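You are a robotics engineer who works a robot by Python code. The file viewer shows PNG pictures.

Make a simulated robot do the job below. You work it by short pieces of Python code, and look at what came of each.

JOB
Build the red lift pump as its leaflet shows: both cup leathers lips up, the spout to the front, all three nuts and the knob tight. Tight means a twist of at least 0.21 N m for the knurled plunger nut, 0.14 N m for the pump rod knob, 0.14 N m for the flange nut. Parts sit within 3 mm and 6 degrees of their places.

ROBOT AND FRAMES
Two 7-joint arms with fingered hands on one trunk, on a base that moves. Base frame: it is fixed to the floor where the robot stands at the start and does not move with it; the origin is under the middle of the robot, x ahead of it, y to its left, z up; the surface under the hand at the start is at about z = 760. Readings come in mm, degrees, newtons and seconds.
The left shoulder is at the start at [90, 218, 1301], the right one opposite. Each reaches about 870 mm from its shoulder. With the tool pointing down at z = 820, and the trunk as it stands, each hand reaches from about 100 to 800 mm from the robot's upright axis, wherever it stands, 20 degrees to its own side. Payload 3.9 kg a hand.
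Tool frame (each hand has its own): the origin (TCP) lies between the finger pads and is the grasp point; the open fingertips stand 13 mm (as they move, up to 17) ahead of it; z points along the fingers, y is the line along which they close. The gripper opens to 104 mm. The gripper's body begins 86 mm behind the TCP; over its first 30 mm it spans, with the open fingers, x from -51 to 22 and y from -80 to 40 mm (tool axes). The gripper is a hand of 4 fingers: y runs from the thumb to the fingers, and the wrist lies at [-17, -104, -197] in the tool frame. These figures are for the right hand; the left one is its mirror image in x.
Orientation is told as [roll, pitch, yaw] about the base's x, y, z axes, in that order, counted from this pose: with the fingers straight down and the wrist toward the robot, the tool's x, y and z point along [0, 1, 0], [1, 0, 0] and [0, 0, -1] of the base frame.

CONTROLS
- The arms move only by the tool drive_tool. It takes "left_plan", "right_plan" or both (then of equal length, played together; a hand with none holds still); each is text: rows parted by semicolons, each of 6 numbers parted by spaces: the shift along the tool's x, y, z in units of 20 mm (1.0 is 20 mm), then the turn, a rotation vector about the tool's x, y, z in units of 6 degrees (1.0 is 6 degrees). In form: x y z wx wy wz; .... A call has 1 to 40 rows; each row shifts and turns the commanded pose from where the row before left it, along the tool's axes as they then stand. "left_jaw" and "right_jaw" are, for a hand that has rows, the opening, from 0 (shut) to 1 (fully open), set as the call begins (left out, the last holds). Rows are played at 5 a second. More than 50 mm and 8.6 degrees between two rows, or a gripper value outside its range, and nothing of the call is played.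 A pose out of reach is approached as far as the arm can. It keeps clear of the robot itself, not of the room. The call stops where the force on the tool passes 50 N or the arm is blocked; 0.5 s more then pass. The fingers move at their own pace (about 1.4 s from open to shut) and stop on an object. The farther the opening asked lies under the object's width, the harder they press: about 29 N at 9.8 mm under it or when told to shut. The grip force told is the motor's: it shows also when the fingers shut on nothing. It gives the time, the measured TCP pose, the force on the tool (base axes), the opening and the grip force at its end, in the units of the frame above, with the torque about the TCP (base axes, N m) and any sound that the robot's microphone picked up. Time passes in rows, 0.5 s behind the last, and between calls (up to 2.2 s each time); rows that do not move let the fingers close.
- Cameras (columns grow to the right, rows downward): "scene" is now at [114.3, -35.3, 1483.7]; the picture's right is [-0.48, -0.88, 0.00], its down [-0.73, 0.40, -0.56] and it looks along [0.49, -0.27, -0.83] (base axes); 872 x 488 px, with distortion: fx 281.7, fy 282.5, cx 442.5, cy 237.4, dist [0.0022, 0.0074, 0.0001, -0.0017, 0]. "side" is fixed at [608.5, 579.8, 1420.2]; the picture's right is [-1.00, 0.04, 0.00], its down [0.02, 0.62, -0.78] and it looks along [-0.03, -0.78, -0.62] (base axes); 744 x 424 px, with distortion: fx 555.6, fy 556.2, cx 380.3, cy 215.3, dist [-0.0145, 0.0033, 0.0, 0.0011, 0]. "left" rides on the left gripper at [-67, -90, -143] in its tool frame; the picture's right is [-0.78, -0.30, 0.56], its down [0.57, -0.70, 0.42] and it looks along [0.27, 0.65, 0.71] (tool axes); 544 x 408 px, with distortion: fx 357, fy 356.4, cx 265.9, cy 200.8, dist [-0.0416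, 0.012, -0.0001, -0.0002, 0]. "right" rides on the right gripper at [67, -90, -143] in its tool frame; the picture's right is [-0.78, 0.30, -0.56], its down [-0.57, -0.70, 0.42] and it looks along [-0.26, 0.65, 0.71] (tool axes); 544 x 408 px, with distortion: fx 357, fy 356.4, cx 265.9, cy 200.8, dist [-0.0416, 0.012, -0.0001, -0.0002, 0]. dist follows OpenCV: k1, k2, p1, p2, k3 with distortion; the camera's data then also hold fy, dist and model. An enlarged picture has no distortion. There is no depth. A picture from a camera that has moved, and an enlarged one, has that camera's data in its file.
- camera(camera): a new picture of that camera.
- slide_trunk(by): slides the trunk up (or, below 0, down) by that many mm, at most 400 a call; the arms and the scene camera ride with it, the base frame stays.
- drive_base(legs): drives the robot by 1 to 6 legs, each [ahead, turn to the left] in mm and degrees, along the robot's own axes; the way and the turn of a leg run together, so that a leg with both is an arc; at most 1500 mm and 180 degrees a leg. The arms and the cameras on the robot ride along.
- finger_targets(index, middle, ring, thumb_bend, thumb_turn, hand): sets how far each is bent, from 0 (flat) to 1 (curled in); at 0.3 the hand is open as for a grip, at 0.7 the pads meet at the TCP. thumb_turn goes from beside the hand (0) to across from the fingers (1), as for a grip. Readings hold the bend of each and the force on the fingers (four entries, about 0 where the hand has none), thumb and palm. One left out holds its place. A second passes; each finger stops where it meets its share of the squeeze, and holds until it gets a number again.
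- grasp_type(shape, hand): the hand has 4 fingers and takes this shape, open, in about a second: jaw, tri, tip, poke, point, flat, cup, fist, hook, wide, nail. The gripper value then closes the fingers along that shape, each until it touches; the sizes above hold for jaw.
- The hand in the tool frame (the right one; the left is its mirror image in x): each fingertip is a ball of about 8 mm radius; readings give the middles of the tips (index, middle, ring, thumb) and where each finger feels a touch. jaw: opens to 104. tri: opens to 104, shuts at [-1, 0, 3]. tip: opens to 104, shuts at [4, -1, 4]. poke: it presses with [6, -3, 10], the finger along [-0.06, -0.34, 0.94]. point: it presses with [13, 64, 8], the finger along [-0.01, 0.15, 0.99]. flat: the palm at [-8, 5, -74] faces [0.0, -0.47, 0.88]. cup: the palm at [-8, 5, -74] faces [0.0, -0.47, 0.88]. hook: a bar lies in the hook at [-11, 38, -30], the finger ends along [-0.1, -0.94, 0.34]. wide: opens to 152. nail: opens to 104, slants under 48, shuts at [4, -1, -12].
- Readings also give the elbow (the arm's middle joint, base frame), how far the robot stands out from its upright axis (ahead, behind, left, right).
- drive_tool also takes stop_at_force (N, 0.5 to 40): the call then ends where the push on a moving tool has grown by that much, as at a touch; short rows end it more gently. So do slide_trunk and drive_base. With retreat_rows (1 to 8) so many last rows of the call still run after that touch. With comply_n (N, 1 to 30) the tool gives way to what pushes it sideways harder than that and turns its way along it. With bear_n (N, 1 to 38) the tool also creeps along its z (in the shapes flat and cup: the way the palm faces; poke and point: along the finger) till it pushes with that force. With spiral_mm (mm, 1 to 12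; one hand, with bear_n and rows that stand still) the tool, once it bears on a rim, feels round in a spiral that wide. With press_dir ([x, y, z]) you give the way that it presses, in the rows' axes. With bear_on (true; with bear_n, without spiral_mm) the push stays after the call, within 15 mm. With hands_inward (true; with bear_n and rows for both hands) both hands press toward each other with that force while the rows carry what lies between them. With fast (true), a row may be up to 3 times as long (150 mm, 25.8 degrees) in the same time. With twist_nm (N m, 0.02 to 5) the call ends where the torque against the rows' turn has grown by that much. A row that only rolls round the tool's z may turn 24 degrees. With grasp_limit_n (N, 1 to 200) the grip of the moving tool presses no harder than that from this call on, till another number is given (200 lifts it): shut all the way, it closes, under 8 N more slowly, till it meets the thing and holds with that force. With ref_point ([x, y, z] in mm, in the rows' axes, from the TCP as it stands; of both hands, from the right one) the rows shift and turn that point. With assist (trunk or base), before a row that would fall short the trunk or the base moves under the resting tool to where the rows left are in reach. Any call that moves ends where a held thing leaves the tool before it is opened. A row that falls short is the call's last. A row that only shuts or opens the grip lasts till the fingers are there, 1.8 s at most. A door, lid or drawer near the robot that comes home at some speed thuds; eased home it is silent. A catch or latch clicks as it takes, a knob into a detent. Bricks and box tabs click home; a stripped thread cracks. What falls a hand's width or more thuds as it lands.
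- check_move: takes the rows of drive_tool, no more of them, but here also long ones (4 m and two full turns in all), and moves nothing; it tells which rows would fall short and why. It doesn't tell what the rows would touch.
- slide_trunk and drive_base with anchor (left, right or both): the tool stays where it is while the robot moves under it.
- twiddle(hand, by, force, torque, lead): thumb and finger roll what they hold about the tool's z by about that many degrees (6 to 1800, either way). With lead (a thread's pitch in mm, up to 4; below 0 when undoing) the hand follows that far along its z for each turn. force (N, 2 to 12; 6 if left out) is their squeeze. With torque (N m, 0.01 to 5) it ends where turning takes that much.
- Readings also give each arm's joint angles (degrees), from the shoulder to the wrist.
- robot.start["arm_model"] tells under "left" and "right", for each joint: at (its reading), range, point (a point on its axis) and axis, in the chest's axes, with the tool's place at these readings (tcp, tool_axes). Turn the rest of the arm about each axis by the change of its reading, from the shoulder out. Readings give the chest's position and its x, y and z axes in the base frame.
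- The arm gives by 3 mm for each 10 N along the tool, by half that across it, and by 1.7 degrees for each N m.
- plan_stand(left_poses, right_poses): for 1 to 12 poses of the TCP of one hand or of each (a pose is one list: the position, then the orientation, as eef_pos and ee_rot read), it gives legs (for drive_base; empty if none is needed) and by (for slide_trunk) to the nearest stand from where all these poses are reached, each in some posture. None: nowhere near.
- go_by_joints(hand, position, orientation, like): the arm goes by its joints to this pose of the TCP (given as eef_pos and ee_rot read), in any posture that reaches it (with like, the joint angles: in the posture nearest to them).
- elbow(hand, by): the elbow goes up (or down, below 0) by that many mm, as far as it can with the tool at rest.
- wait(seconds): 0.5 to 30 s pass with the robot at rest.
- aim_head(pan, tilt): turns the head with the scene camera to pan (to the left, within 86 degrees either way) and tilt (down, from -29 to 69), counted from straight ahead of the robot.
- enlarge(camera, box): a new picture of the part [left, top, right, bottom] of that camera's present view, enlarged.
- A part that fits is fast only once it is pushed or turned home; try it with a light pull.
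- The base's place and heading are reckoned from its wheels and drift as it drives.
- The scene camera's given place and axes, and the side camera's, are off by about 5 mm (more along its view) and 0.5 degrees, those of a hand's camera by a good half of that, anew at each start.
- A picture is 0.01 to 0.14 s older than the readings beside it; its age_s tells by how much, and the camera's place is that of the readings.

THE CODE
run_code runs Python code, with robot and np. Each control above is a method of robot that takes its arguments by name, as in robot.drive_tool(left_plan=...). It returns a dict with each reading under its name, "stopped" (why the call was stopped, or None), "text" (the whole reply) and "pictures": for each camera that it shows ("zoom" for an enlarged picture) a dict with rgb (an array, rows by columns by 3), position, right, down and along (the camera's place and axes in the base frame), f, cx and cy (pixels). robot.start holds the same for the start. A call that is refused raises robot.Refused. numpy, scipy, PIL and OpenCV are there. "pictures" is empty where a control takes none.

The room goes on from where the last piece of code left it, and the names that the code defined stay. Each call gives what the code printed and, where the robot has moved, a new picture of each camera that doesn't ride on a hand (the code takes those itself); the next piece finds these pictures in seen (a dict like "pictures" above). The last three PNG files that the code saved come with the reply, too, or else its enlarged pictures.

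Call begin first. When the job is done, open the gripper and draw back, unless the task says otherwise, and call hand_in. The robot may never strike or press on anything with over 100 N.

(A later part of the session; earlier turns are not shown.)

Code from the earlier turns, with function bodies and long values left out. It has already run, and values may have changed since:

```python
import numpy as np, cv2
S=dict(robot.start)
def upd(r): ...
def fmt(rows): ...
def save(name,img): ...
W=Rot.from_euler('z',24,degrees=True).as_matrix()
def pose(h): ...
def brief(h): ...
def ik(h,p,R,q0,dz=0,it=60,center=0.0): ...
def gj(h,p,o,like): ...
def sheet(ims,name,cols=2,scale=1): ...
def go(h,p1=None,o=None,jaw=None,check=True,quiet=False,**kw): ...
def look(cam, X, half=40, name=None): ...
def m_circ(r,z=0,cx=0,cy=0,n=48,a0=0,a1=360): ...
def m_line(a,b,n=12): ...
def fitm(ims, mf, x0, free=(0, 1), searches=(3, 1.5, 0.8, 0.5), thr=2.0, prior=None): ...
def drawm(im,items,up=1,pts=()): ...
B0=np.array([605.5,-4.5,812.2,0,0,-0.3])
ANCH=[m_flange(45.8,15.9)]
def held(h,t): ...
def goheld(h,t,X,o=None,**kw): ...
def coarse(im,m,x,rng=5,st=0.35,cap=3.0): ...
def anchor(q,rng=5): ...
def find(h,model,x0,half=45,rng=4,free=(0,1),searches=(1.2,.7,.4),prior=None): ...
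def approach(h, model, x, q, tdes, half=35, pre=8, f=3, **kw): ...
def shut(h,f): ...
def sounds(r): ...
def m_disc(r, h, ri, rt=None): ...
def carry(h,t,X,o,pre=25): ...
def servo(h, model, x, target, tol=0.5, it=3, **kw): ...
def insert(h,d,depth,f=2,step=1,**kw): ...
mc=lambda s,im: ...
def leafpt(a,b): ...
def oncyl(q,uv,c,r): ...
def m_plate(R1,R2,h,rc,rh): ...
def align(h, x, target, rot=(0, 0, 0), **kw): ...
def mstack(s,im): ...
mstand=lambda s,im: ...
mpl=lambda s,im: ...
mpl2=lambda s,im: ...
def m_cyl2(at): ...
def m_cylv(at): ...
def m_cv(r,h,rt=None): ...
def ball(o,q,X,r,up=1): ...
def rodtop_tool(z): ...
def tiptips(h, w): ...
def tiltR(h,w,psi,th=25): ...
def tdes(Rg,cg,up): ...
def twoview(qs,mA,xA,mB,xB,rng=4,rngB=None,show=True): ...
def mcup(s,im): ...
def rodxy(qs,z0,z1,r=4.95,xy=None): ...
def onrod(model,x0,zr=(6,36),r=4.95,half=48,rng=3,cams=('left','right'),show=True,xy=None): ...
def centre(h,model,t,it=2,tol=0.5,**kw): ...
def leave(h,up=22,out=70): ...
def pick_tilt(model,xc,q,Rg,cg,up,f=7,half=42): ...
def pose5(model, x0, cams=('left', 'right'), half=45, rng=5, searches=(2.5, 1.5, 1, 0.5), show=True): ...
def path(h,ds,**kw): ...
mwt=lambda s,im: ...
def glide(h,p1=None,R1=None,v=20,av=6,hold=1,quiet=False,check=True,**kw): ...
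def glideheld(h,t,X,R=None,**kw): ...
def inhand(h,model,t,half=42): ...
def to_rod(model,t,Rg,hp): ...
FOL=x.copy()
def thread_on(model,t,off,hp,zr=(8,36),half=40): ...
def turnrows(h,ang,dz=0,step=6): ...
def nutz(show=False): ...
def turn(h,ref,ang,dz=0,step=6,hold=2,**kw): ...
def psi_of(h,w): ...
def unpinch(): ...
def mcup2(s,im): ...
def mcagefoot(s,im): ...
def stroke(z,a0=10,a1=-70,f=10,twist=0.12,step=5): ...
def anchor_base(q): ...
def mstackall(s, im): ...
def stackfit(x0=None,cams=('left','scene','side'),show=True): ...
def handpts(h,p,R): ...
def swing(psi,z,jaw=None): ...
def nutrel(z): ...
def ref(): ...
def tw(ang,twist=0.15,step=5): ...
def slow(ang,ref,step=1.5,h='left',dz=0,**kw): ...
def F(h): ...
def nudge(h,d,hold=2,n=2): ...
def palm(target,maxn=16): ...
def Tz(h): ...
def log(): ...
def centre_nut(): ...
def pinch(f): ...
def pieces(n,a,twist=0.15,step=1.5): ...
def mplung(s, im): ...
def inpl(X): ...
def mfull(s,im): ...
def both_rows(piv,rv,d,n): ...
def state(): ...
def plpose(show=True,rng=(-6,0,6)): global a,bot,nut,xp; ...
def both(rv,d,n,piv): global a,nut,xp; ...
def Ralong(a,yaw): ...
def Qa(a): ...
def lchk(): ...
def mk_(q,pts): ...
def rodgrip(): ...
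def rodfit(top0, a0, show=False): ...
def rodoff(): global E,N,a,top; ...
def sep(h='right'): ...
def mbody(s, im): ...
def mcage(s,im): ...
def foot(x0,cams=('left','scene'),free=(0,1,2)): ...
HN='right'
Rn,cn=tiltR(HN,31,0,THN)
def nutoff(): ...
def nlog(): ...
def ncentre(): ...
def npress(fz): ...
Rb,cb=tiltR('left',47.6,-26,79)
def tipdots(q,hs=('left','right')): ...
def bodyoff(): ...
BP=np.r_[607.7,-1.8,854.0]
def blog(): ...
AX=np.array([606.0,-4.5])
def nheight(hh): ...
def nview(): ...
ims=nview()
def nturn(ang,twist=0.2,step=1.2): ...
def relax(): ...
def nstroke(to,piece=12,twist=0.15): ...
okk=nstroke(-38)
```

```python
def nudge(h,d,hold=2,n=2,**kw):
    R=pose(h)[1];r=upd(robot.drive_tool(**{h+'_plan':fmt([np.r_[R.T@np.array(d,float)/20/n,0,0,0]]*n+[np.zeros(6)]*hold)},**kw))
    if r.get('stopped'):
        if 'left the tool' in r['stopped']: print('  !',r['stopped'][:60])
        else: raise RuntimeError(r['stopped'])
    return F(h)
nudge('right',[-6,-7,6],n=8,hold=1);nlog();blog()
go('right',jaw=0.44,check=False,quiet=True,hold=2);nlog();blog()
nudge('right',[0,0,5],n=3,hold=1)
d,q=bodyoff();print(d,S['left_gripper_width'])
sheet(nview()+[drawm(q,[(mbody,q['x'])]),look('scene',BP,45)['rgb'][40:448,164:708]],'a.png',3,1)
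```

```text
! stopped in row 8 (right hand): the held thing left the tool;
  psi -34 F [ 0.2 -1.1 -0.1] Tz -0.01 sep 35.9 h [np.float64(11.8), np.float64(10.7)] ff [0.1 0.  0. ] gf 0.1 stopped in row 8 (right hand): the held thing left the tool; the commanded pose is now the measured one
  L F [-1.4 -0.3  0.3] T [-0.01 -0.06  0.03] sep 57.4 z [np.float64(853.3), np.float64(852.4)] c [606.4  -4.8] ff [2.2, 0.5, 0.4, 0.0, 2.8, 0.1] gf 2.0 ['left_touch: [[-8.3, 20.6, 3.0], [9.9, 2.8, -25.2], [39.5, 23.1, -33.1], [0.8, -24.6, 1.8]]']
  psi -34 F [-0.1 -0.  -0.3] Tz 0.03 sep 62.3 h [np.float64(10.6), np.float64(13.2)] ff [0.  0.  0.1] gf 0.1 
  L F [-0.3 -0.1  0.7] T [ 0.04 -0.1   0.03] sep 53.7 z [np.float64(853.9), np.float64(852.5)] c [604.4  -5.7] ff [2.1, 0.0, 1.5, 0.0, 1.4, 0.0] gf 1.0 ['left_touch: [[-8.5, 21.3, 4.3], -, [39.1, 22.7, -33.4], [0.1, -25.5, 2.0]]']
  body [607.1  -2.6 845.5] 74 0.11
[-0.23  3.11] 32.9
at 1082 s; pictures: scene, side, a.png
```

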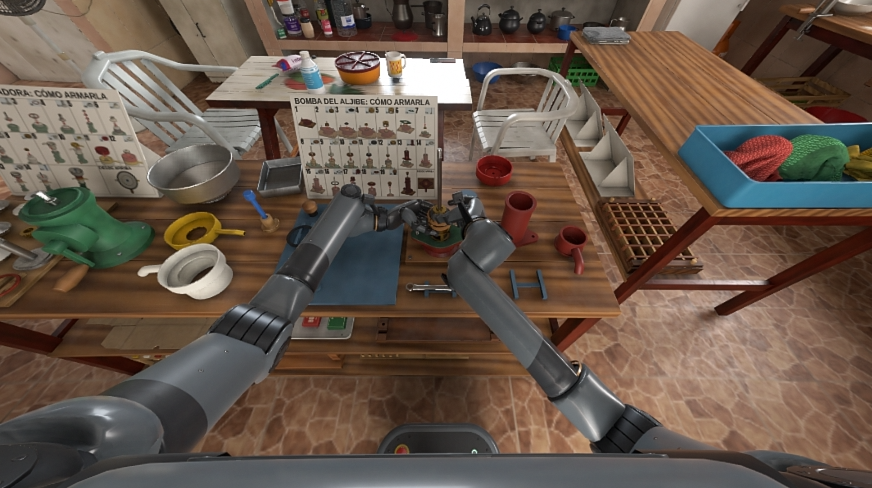

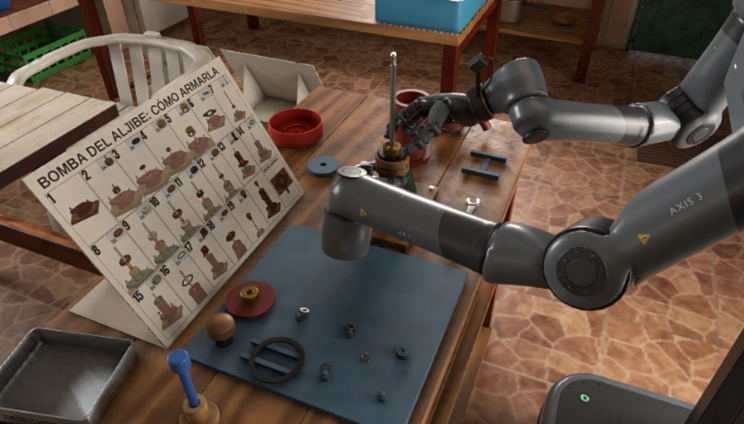

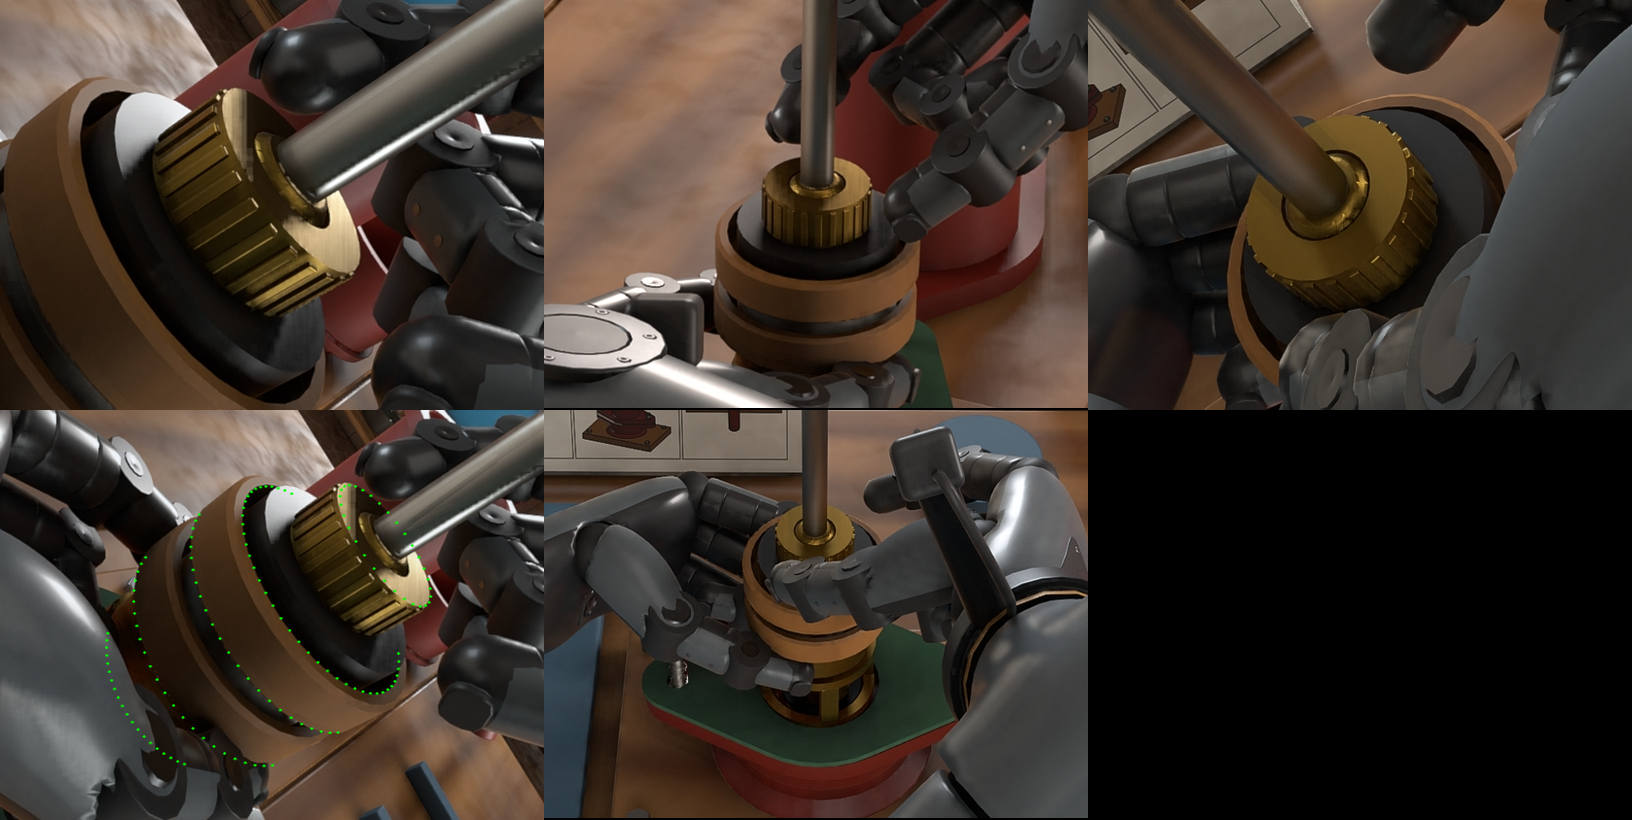

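```python
def lseat(f=12):
    go('left',jaw=0.52,check=False,quiet=True,hold=2)
    for k in range(3):
        d,q=bodyoff();dz=854.3-held('left',cb)[2]
        if np.linalg.norm(d)<0.9 and abs(dz)<0.8: break
        nudge('left',np.r_[d*0.85,dz*0.8],n=3,hold=1)
    go('left',jaw=0.1,check=False,grasp_limit_n=5,hold=3,quiet=True)
    go('left',jaw=0.1,check=False,grasp_limit_n=f,hold=1,quiet=True);blog()
THN=72;AX=np.array([606.,-2.5])
Rn,cn=tiltR(HN,31,-34,THN)
glideheld('right',cn,np.r_[AX,FOL[2]+17]-Rn[:,2]*6,Rn,v=3,av=1.5,check=False,quiet=True)
slow(42,cn,step=2.5,h='right');print(S['right_joint angles']);nlog()
lseat()
Rn,cn=tiltR(HN,31,8,THN)
goheld('right',cn,np.r_[AX,FOL[2]+12],Rn,stop_at_force=1.5,step=2,quiet=True);ncentre()
nheight(8.0);ncentre();nlog()
go('right',jaw=0.05,check=False,quiet=True,hold=4,grasp_limit_n=6);nlog();blog();print(S['right_fingertips'],[l for l in S['text'].split('\n') if 'right_touch' in l])
sheet(nview(),'a.png',3,1)
```

```text
[48.5, 55.8, -78.8, 96.6, 39.5, 4.6, 113.2]
  psi 8 F [ 0.2 -0.2  0.3] Tz 0.00 sep 62.3 h [np.float64(16.9), np.float64(19.7)] ff [0.  0.1 0. ] gf 0.0 
  body [606.2  -2.2 845.5] 68 0.15
  body [606.5  -2.9 845.5] 78 0.14
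  body [607.3  -4.2 845.5] 70 0.17
  L F [0.  1.9 2.1] T [0.01 0.05 0.01] sep 51.2 z [np.float64(853.4), np.float64(851.1)] c [605.1  -1.4] ff [11.4, 0.1, 0.1, 0.1, 11.5, 0.1] gf 12.0 ['left_touch: [[-9.2, 22.4, 4.1], -, -, [-0.2, -26.0, 3.4]]']
  centred [0.3 0.2] 67
  centred [0.3 0.6] 46
  psi 8 F [ 0.4  0.6 -0.3] Tz 0.02 sep 62.3 h [np.float64(7.7), np.float64(10.7)] ff [0.1 0.  0.1] gf 0.2 
  psi 8 F [ 1.1 -1.7  2. ] Tz 0.00 sep 44.4 h [np.float64(8.6), np.float64(8.1)] ff [0. 0. 0.] gf 5.7 
  L F [ 0.3  0.6 -0.8] T [-0.   -0.02 -0.03] sep 52.2 z [np.float64(853.1), np.float64(851.2)] c [603.9  -1.5] ff [6.1, 0.0, 0.3, 0.0, 6.1, 0.1] gf 5.8 ['left_touch: [[-8.7, 21.1, 4.3], -, -, [1.8, -24.7, 2.8]]']
[[9.2, 20.4, 6.0], [-10.1, -4.9, -50.8], [-29.6, -6.5, -57.3], [-0.8, -22.8, 4.3]] []
at 1106 s; pictures: scene, side, a.png
```

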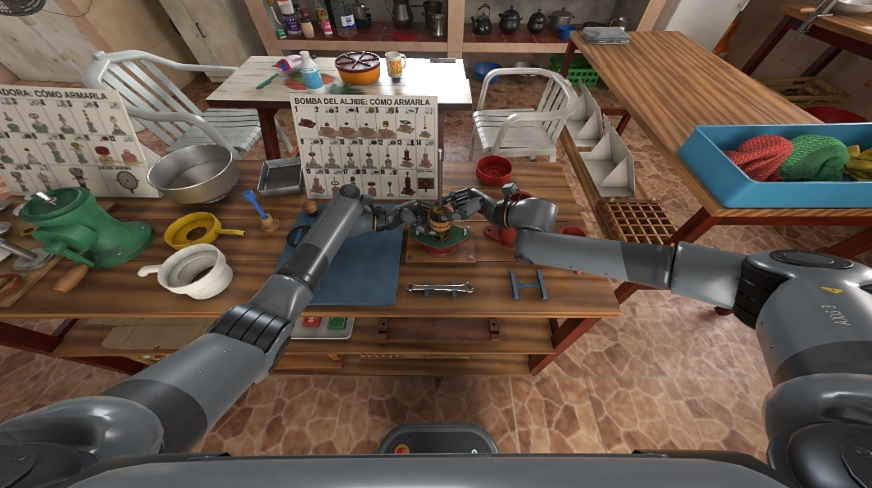

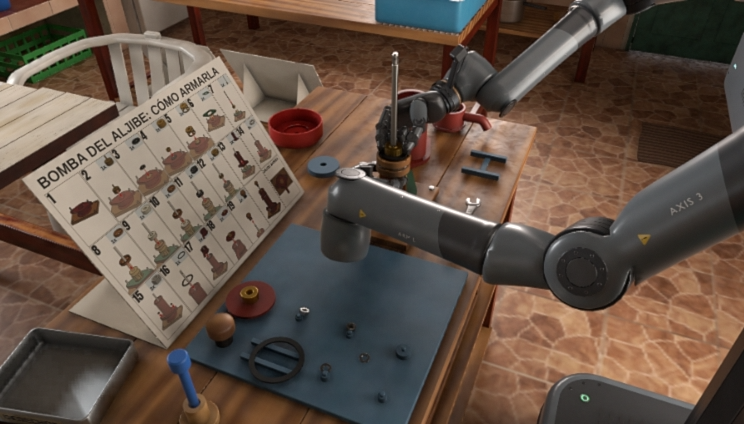

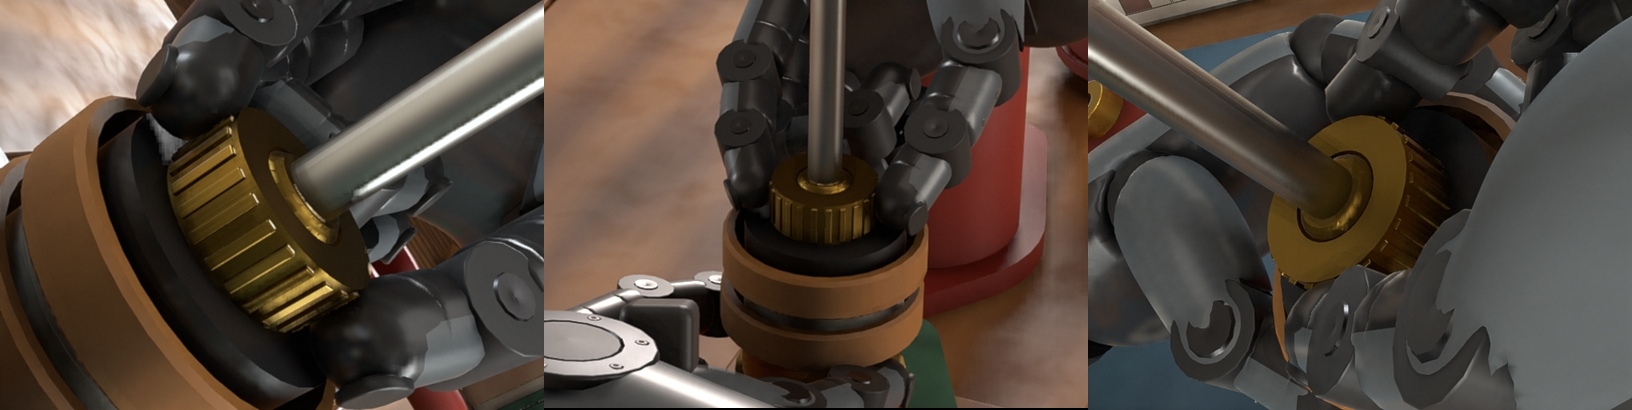

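```python
def rt(): return [l for l in S['text'].split('\n') if 'right_touch' in l]
ims=[]
for k in range(5):
    nudge('right',[0,0,0.7],n=1,hold=2);nlog();print('    ',S['right_fingertips'][0],S['right_fingertips'][3],S['right_gripper_width'],S['right_bend'],rt())
    if k in(0,4): ims+=[look('left',np.r_[AX,906],22)['rgb'],look('side',np.r_[AX,905],20)['rgb'][:408,100:644]]
blog()
sheet(ims,'a.png',2,1.5)
```

```text
psi 8 F [ 1.4 -1.8  1.3] Tz -0.00 sep 45.2 h [np.float64(8.7), np.float64(7.4)] ff [0. 0. 0.] gf 6.1 
     [9.2, 20.4, 6.0] [-1.8, -23.4, 4.1] 11.9 [0.58, 1.0, 1.0, 0.64, 1.0] []
  psi 8 F [ 0.8 -0.4 -0.5] Tz -0.01 sep 45.0 h [np.float64(7.8), np.float64(7.7)] ff [0. 0. 0.] gf 5.7 
     [7.9, 20.5, 5.8] [-1.8, -23.4, 4.1] 11.5 [0.58, 1.0, 1.0, 0.64, 1.0] []
  psi 8 F [ 1.2 -0.  -1.2] Tz -0.02 sep 44.8 h [np.float64(9.4), np.float64(8.7)] ff [0.  0.1 0.1] gf 5.9 
     [7.9, 20.5, 5.8] [-2.3, -23.1, 4.4] 11.4 [0.58, 1.0, 1.0, 0.64, 1.0] []
  psi 8 F [ 0.4  0.2 -1.4] Tz -0.04 sep 44.8 h [np.float64(9.7), np.float64(9.0)] ff [0.  0.  0.1] gf 5.7 
     [7.9, 20.5, 5.8] [-2.3, -23.1, 4.4] 11.4 [0.58, 1.0, 1.0, 0.64, 1.0] []
  psi 8 F [ 1.   0.5 -1.5] Tz -0.01 sep 39.4 h [np.float64(10.8), np.float64(8.1)] ff [10.5  0.   9.1] gf 5.9 
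     [7.8, 16.8, 5.9] [-3.5, -20.9, 3.9] 10.4 [0.6, 1.0, 1.0, 0.64, 1.0] ['right_touch: [[7.0, 12.8, 5.8], -, -, [-1.4, -14.7, 4.4]]']
  L F [-1.1  0.4  0.8] T [-0.   -0.02  0.04] sep 52.8 z [np.float64(854.1), np.float64(852.1)] c [605.2  -2. ] ff [5.6, 0.0, 0.2, 0.0, 6.8, 0.0] gf 5.6 ['left_touch: [[-7.8, 21.2, 4.5], -, -, [0.9, -24.9, 2.8]]']
at 1110 s; pictures: scene, side, a.png
```

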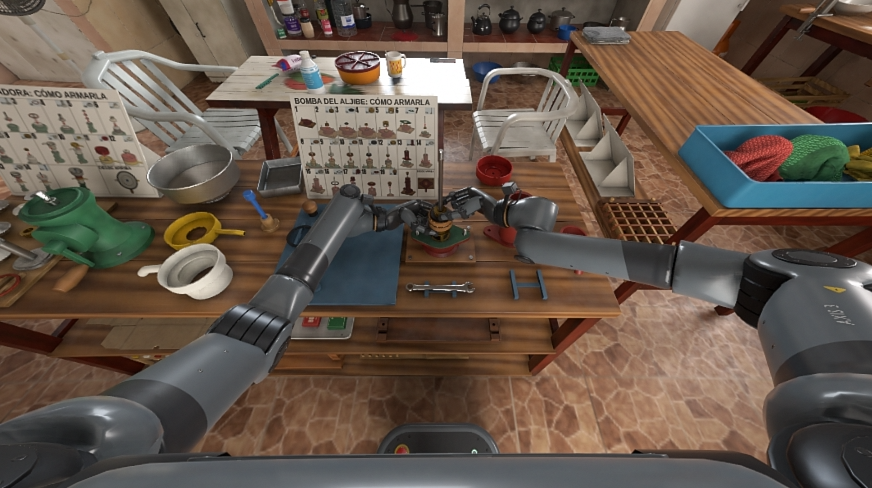

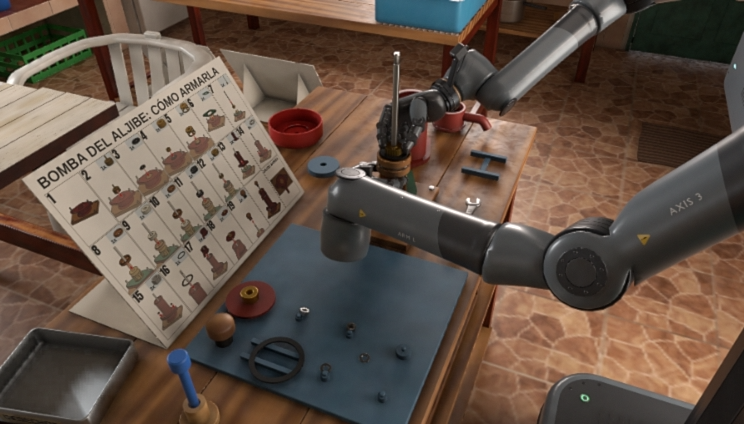

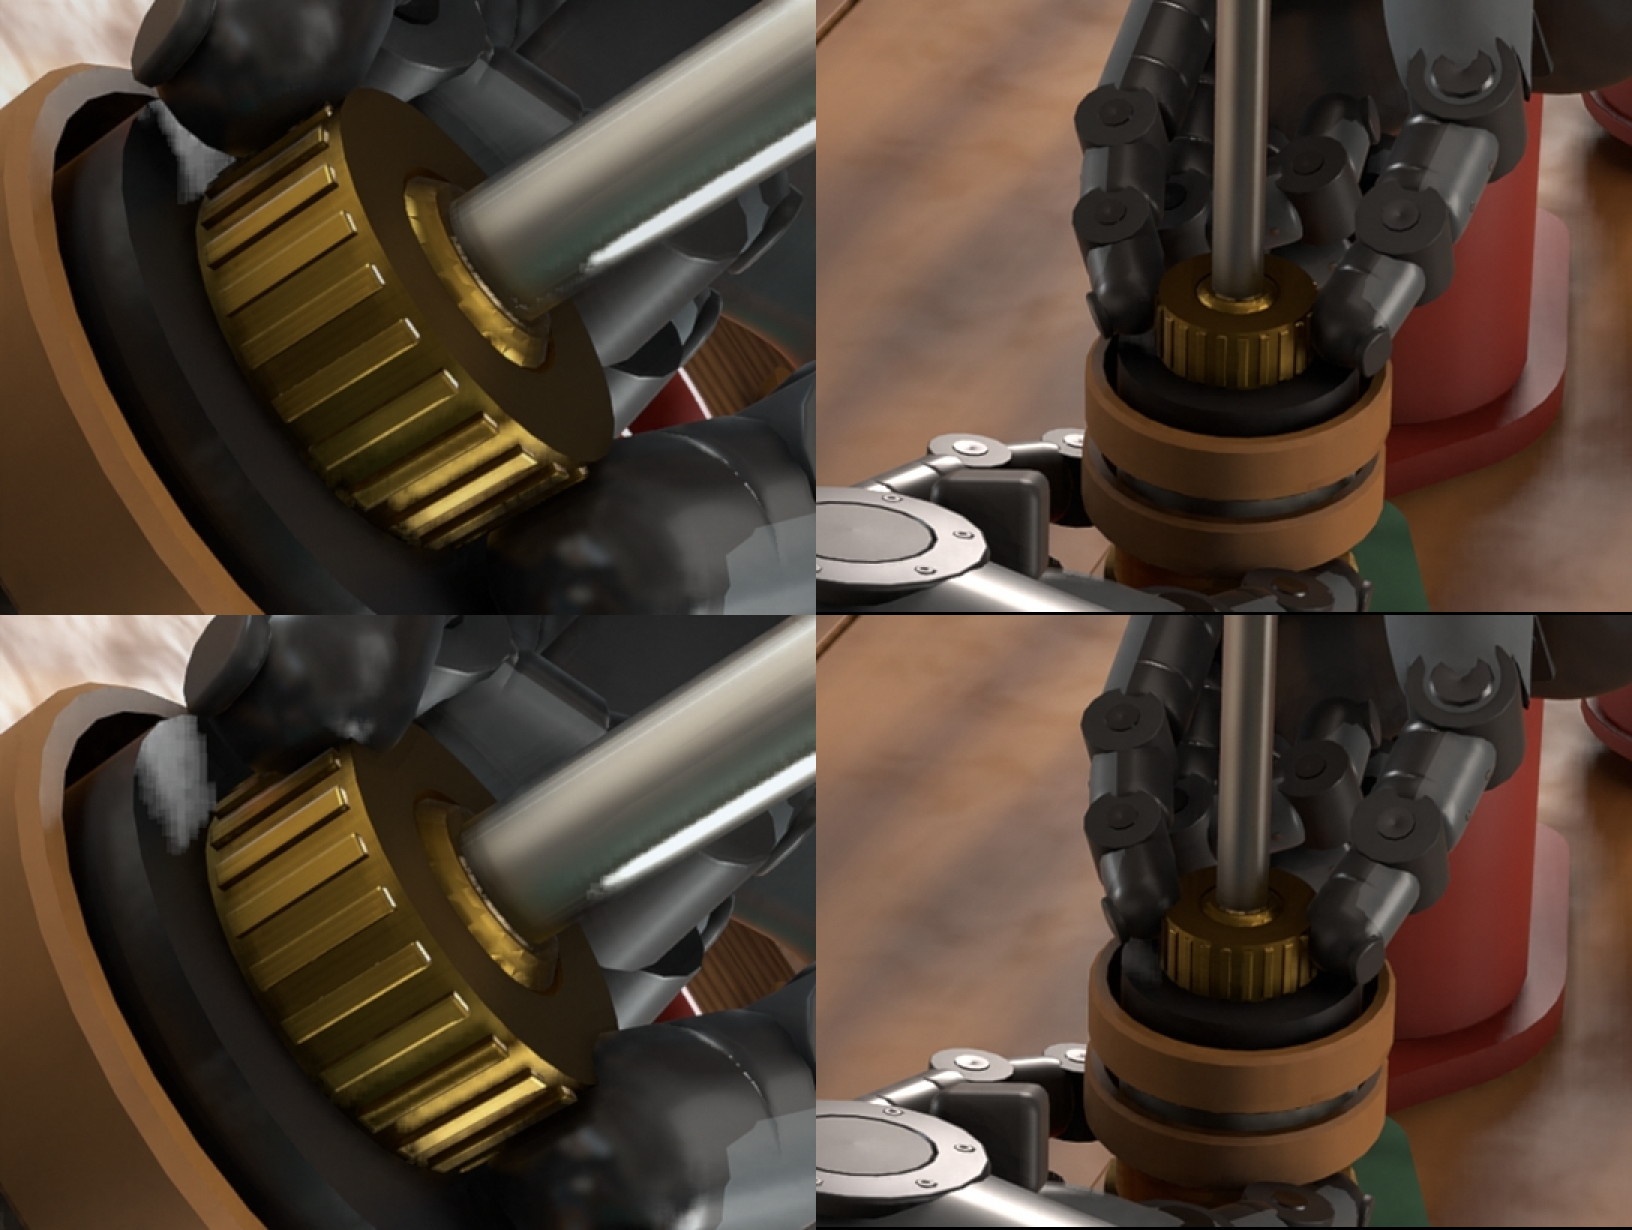

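```python
def nopen(up=4):
    go('right',jaw=0.42,check=False,quiet=True,hold=1)
    if up: nudge('right',[0,0,up],n=2,hold=0)
nopen(8)
upd(robot.elbow(hand='right',by=-220));print(S['right_joint angles'],S['right_elbow']);nlog();blog()
def npinch(psi,hh=10.2,f=8):
    Rg,_=tiltR(HN,31,psi,THN)
    goheld('right',cn,np.r_[AX,FOL[2]+13],Rg,stop_at_force=2,step=2,astep=1.5,quiet=True);ncentre()
    nheight(hh);ncentre()
    go('right',jaw=0.0,check=False,quiet=True,hold=3,grasp_limit_n=f);nlog();print('    ',rt())
npinch(5)
for k in range(3):
    f=nudge('right',[0,0,-0.8],n=1,hold=2);nlog();print('    ',rt())
    if f[2]>1.8: break
blog()
sheet(nview(),'a.png',3,1)
```

```text
[39.1, 49.6, -65.4, 83.2, -26.2, 15.0, 170.0] [67.1, -473.8, 1072.9]
  psi 8 F [ 1.3 -0.2 -1. ] Tz -0.00 sep 59.9 h [np.float64(17.2), np.float64(21.4)] ff [0.1 0.  0. ] gf 0.1 
  L F [0.  0.4 0.7] T [ 0.01 -0.01 -0.03] sep 52.8 z [np.float64(854.0), np.float64(852.1)] c [605.2  -2. ] ff [8.4, 0.1, 0.4, 0.0, 8.4, 0.1] gf 8.7 ['left_touch: [[-8.4, 20.7, 4.0], -, [40.3, 18.7, -33.8], [1.2, -24.8, 2.1]]']
  centred [-0.6 -0.8] 78
  centred [0.4 0. ] 54
  psi 5 F [0.8 0.  0.1] Tz 0.04 sep 41.8 h [np.float64(11.1), np.float64(10.2)] ff [7.9 0.  6.3] gf 7.8 
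     ['right_touch: [[6.6, 14.5, 4.0], -, -, [1.2, -15.6, 4.5]]']
  psi 5 F [1.8 0.3 0.2] Tz 0.03 sep 41.8 h [np.float64(11.0), np.float64(10.1)] ff [8.  0.  6.3] gf 7.6 
     ['right_touch: [[7.0, 15.7, 4.4], -, -, [1.4, -15.0, 4.4]]']
  psi 5 F [ 1.  -5.1  7.2] Tz 0.01 sep 41.8 h [np.float64(11.1), np.float64(9.8)] ff [0.  0.1 0.1] gf 0.1 
     []
  L F [0.6 5.1 1.2] T [-0.01 -0.   -0.07] sep 52.4 z [np.float64(855.8), np.float64(852.8)] c [603.3   0.7] ff [7.9, 0.0, 0.2, 0.0, 8.5, 0.0] gf 10.6 ['left_touch: [[-8.3, 20.4, 4.0], -, -, [2.1, -25.7, 3.2]]']
at 1125 s; pictures: scene, side, a.png
```

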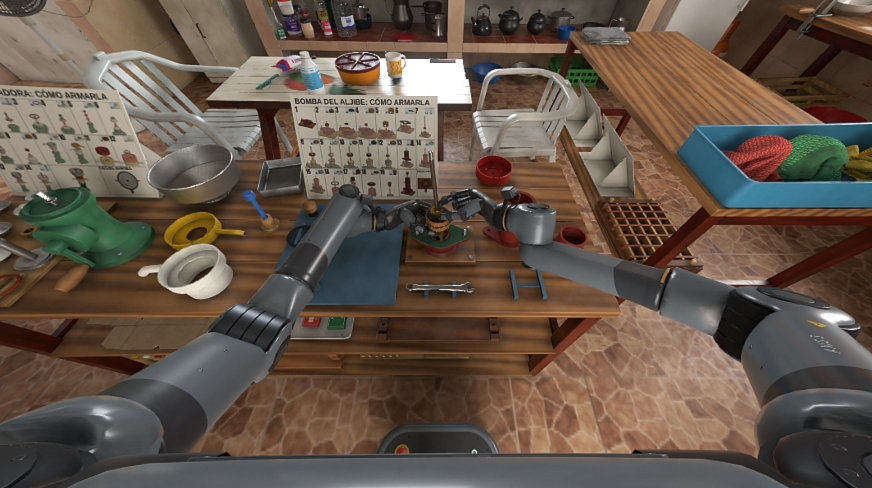

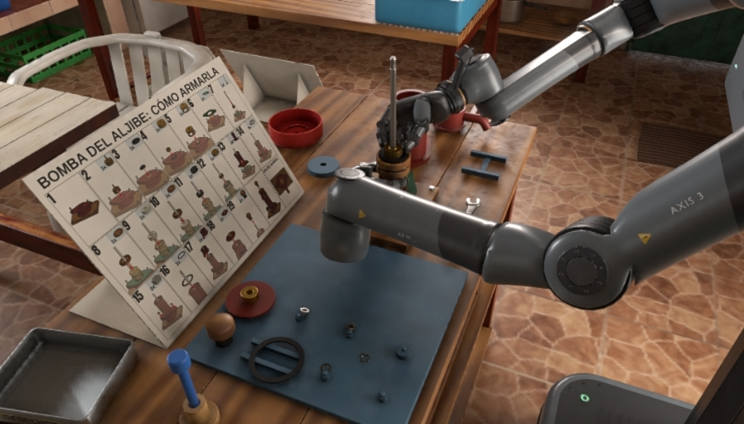

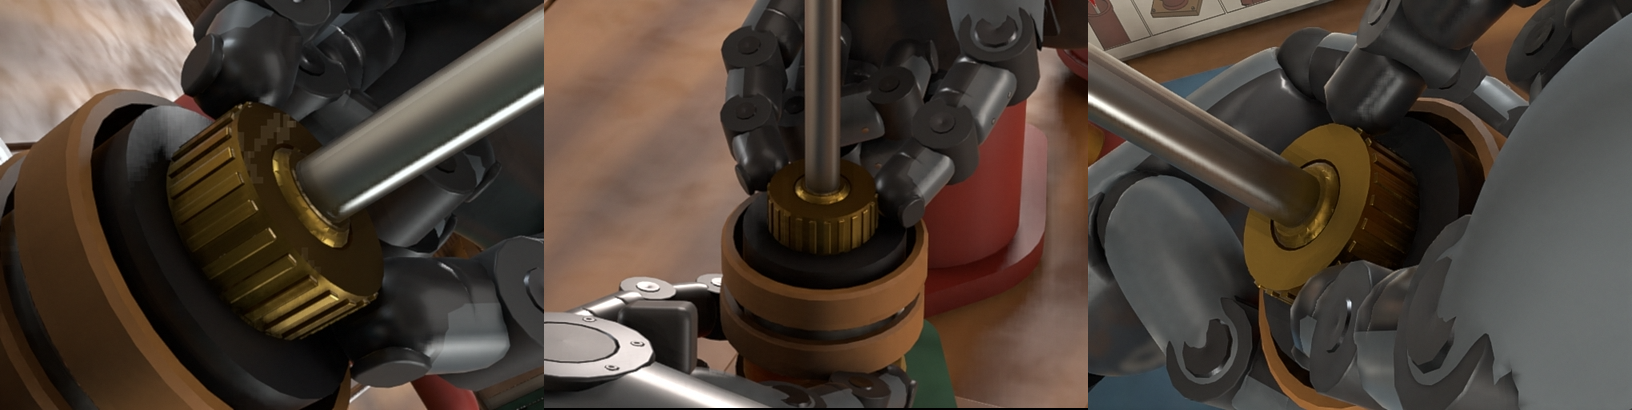

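```python
print(S['right_joint angles'])
nudge('right',[0,-7,5],n=7,hold=1);nlog();blog()
nopen(4);nlog();blog()
p,R=pose('right');glide('right',p-R[:,2]*40+[0,0,15],R,v=5,check=False,quiet=True)
p,R=pose('right');glide('right',p+[-20,-40,60],R,v=12,check=False)
d,q=bodyoff();print(d)
go('left',jaw=0.66,check=False,quiet=True,hold=2);blog()
p,R=pose('left');glide('left',p-R[:,2]*42+[0,0,14],R,v=5,check=False)
print(S['right_joint angles'],S['left_joint angles'])
for psi in (-20,-30,-42):
    Rg,_=tiltR('left',47.6,psi,79);q_,e,m,pts_=ik('left',np.r_[605.5,-4.5,854]-Rg@cb,Rg,np.array(S['left_joint angles']),-100,center=0.3);print(psi,q_.round(0),round(e,1),pts_[3].round(0))
for psi in (15,5,-10,-25):
    Rg,_=tiltR('right',31,psi,72);q_,e,m,pts_=ik('right',np.r_[605.5,-4.5,909]-Rg@cn,Rg,np.array([15,20,-25,104,37,-50,65.]),-100,center=0.3);print(psi,q_.round(0),round(e,1),pts_[3].round(0))
sheet([look('scene',BP,60)['rgb'],look('left',BP,60)['rgb']],'a.png',2,1)
```

```text
[38.5, 50.6, -68.4, 88.4, -6.9, 7.1, 152.0]
  psi 5 F [ 2.3 -2.9  2.6] Tz -0.02 sep 33.7 h [np.float64(12.8), np.float64(8.0)] ff [0.  0.1 0. ] gf 7.6 
  L F [-1.4  3.6  2.7] T [-0.05 -0.12 -0.01] sep 51.2 z [np.float64(854.9), np.float64(850.7)] c [603.8   0.1] ff [10.9, 0.0, 0.4, 0.0, 12.5, 0.0] gf 12.1 ['left_touch: [[-7.4, 19.0, 4.1], -, [39.7, 18.5, -34.0], [3.0, -27.2, 2.4]]']
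  psi 5 F [ 0.2 -0.1 -0.5] Tz 0.00 sep 59.9 h [np.float64(15.4), np.float64(18.6)] ff [0. 0. 0.] gf 0.1 
  L F [-0.   0.1  0.2] T [ 0.12 -0.07 -0.01] sep 52.0 z [np.float64(854.5), np.float64(851.5)] c [604.4  -1. ] ff [12.1, 0.0, 2.6, 0.1, 12.4, 0.1] gf 12.0 ['left_touch: [[-7.3, 19.5, 4.5], -, [40.0, 17.9, -32.9], [2.2, -26.9, 2.9]]']
right p [586.2 -92.5 998.4] rpy [71.3 10.8  0.3] F [-0.3  0.4  0.5] T [-0.01 -0.03  0.03] w 43.5 gf 0.0 ff [0.1, 0.0, 0.1, 0.0, 0.1, 0.0] stop: None
  body [602.8  -0.9 845.5] 48 0.22
[-4.06  1.6 ]
  L F [-0.9  0.6  2.4] T [ 0.12 -0.05  0.06] sep 85.3 z [np.float64(854.1), np.float64(857.0)] c [606.   -3.5] ff [0.0, 0.0, 2.4, 0.1, 0.0, 0.0] gf 0.1 ['left_touch: [-, -, [38.4, 22.1, -31.3], -]']
left p [626.9  36.2 872.6] rpy [-78.6   8.4 -23.3] F [-0.  -0.2  0. ] T [-0.07  0.    0.  ] w 72.1 gf 0.1 ff [0.0, 0.1, 0.0, 0.1, 0.1, 0.0] stop: None
[44.6, 73.9, -71.3, 104.7, 2.5, 11.5, 154.8] [35.7, 17.8, -11.8, 56.1, 99.8, -68.1, 4.0]
-20 [ 26.  23. -18.  87.  92. -55.  29.] 0.0 [232. 316. 884.]
-30 [ 34.  21. -16.  75.  98. -67.  19.] 0.0 [266. 297. 903.]
-42 [ 45.  17. -14.  55. 101. -81.   8.] 0.0 [311. 267. 941.]
15 [ 28.  35. -25. 102.  80. -48.  53.] 0.0 [ 235. -365.  913.]
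5 [ 23.  35. -27. 110.  61. -42.  70.] 0.0 [ 212. -369.  900.]
-10 [ 14.  23. -26. 115.  29. -46.  88.] 0.0 [ 170. -317.  854.]
-25 [  8.  11. -29. 116.  -0. -50. 102.] 0.0 [ 138. -260.  831.]
at 1141 s; pictures: scene, side, a.png
```

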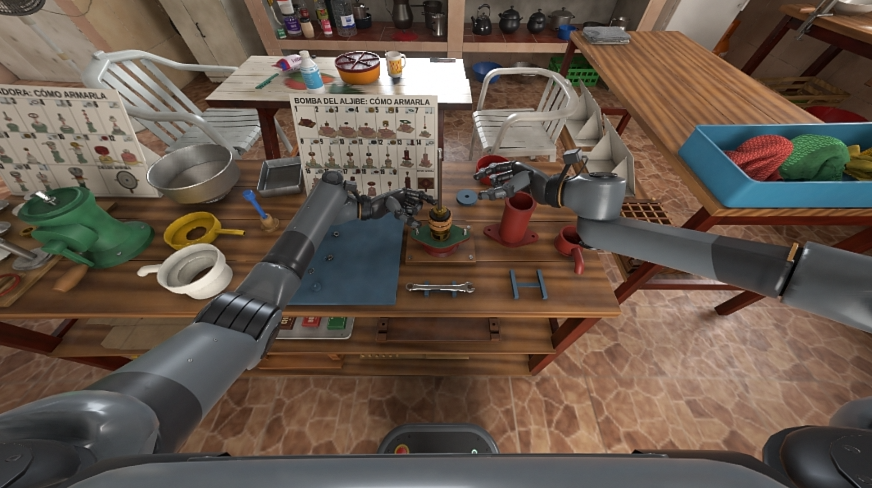

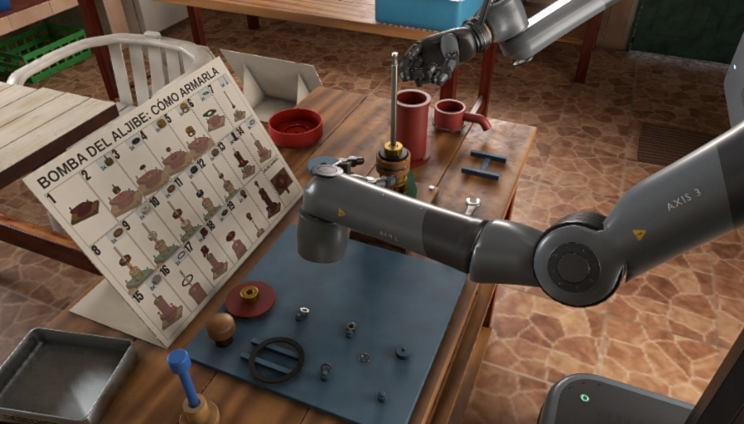

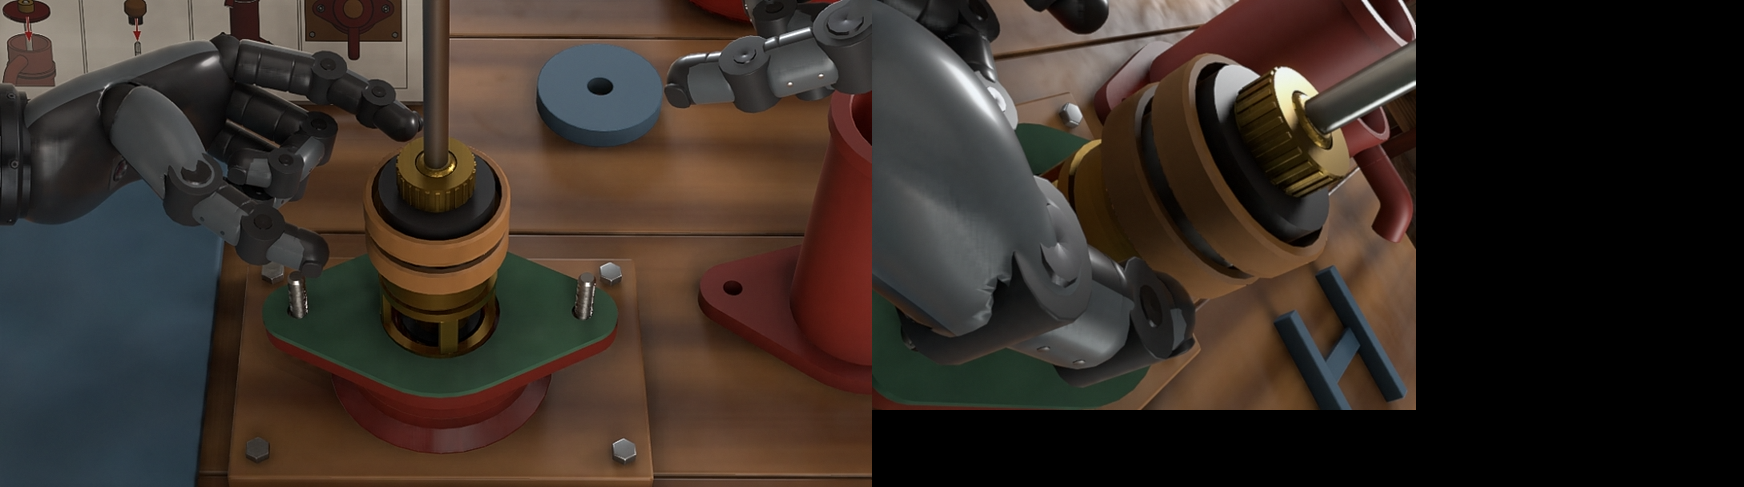

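```python
p,R=pose('left');glide('left',p+[0,25,25],R,v=8,check=False,quiet=True)
Rn,cn=tiltR('right',31,0,66)
pf=np.array([540,-240,1080.])
p,R=pose('right');glide('right',pf,R,v=20,quiet=True)
q_,e,m,pts_=ik('right',pf,Rn,np.array([15,20,-25,104,37,-50,65.]),0,center=0.3);print(q_.round(0),e,S['right_joint angles'])
r=gj('right',pf,Rn,q_);brief('right');print(S['right_joint angles'])
r=upd(robot.slide_trunk(by=-100,anchor='both'));print(r['stopped'],S['chest position'],S['right_joint angles'],S['left_joint angles']);brief('left');brief('right')
upd(robot.aim_head(pan=0,tilt=46))
save('a.png',look('scene',BP,100)['rgb'])
```

```text
[  0.  54.  12. 122.  90. -59.  56.] 3.6568862490751445e-13 [37.8, 101.6, -64.9, 110.0, 10.9, 32.8, 154.2]
right p [ 538.6 -240.6 1079.5] rpy [64.8 10.4 -6.2] F [-0.1 -0.1 -0.7] T [-0.02  0.01  0.01] w 43.2 gf 0.1 ff [0.0, 0.0, 0.0, 0.0, 0.0, 0.0] stop: None
[-1.8, 63.0, 9.4, 122.2, 95.5, -50.8, 56.0]
None [-0.1, 0.3, 1113.6] [6.0, 68.6, 15.9, 122.5, 100.4, -57.9, 65.3] [33.4, 26.9, -10.4, 78.3, 99.9, -69.3, 24.0]
left p [627.1  63.7 898.3] rpy [-78.6   8.4 -23.3] F [ 0.5  0.7 -0.3] T [-0.    0.03 -0.02] w 72.1 gf 0.0 ff [0.0, 0.0, 0.0, 0.0, 0.1, 0.0] stop: None
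right p [ 541.2 -240.5 1081.8] rpy [64.7 10.4 -6.2] F [ 0.1 -0.7  0.5] T [-0.03 -0.03  0.02] w 43.2 gf 0.1 ff [0.0, 0.0, 0.0, 0.0, 0.1, 0.1] stop: None
at 1152 s; pictures: scene, side, a.png
```

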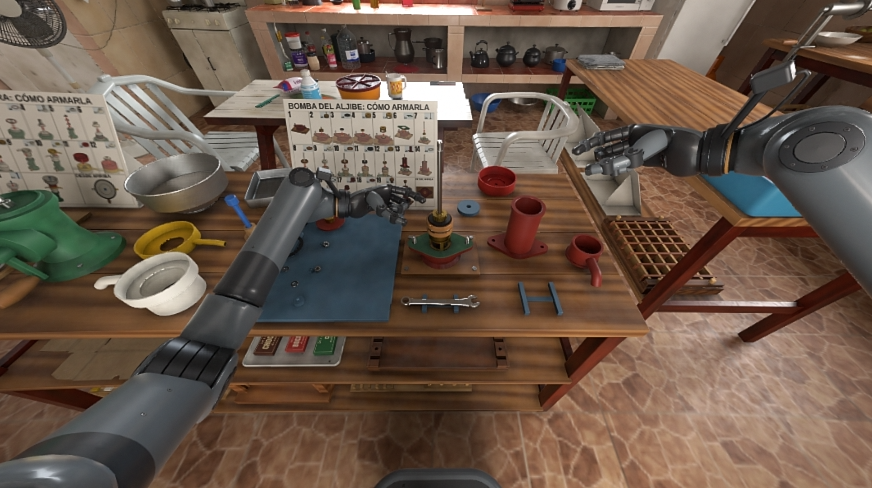

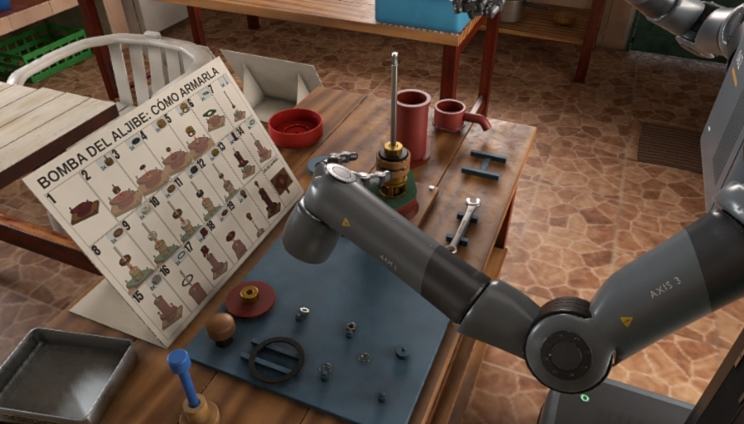

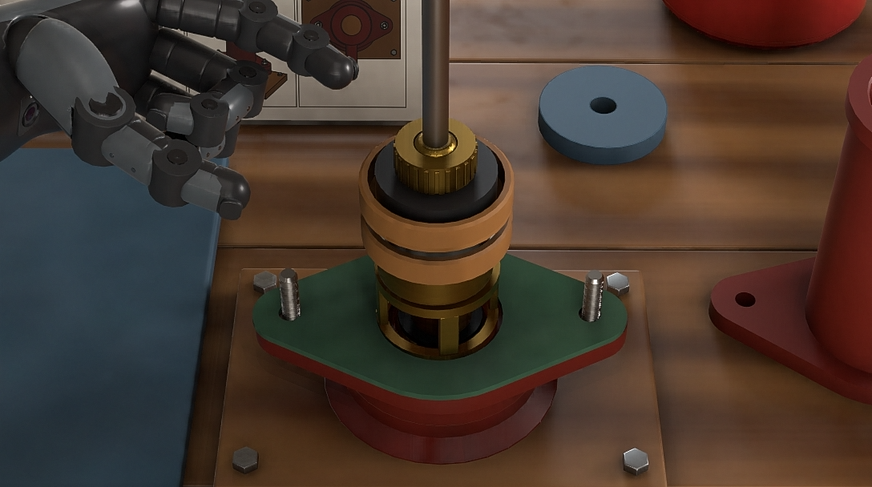

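```python
mb_=anchor_base(None)
def mfix(s,im):
    o=[mb_(s,im)]
    for sy in(64,-64):
        v=im['position']-(B0[:3]+[0,sy,20]);an=np.arctan2(v[1],v[0])
        for c in(an+1.56,an-1.56): o.append(m_line([4*np.cos(c),sy+4*np.sin(c),7],[4*np.cos(c),sy+4*np.sin(c),22],8))
        o.append(m_circ(3.2,25.3,0,sy,n=12))
    return np.vstack(o)
ANCH[0]=mfix
def survey(cam='scene'):
    q=anchor(look(cam,np.r_[B0[:2],852],72));print('  anchor',q['anch'])
    gs,n,m=fitm([q],mstack,coarse(q,mstack,B0,4,0.3),free=(0,1,5),searches=(1,.5));print('  gasket',(gs-B0).round(1)[[0,1,5]],n,m)
    g,n,m=fitm([q],mcage,coarse(q,mcage,np.r_[B0[:2],812.2],5,0.3),searches=(1,.5));print('  cage',(g-B0).round(1)[:2],n,m)
    y,n,m=fitm([q],mbody,coarse(q,mbody,np.r_[B0[:2],845.5],7,0.3),searches=(1,.5));print('  plunger',(y-B0).round(1)[:2],n,m)
    survey.im=drawm(q,[(mfix,B0),(mstack,gs),(mcage,g),(mbody,y)]);return y,g,gs
y,g,gs=survey();im1=survey.im;survey('side');sheet([im1,survey.im],'a.png',2,1)
```

```text
anchor (array([-0.4, -0.4,  0.7]), 80, 0.07)
  gasket [-0.8  0.6  0.1] 130 0.05
  cage [-2.2  1.6] 30 0.2
  plunger [-1.8  2.2] 84 0.13
  anchor (array([-4.6,  4.8,  0. ]), 19, 0.09)
  gasket [-4.2  1.9  0.3] 34 0.15
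  cage [-4.7  5.3] 21 0.23
  plunger [-7.3  7.3] 68 0.16
at 1152 s; pictures: a.png
```

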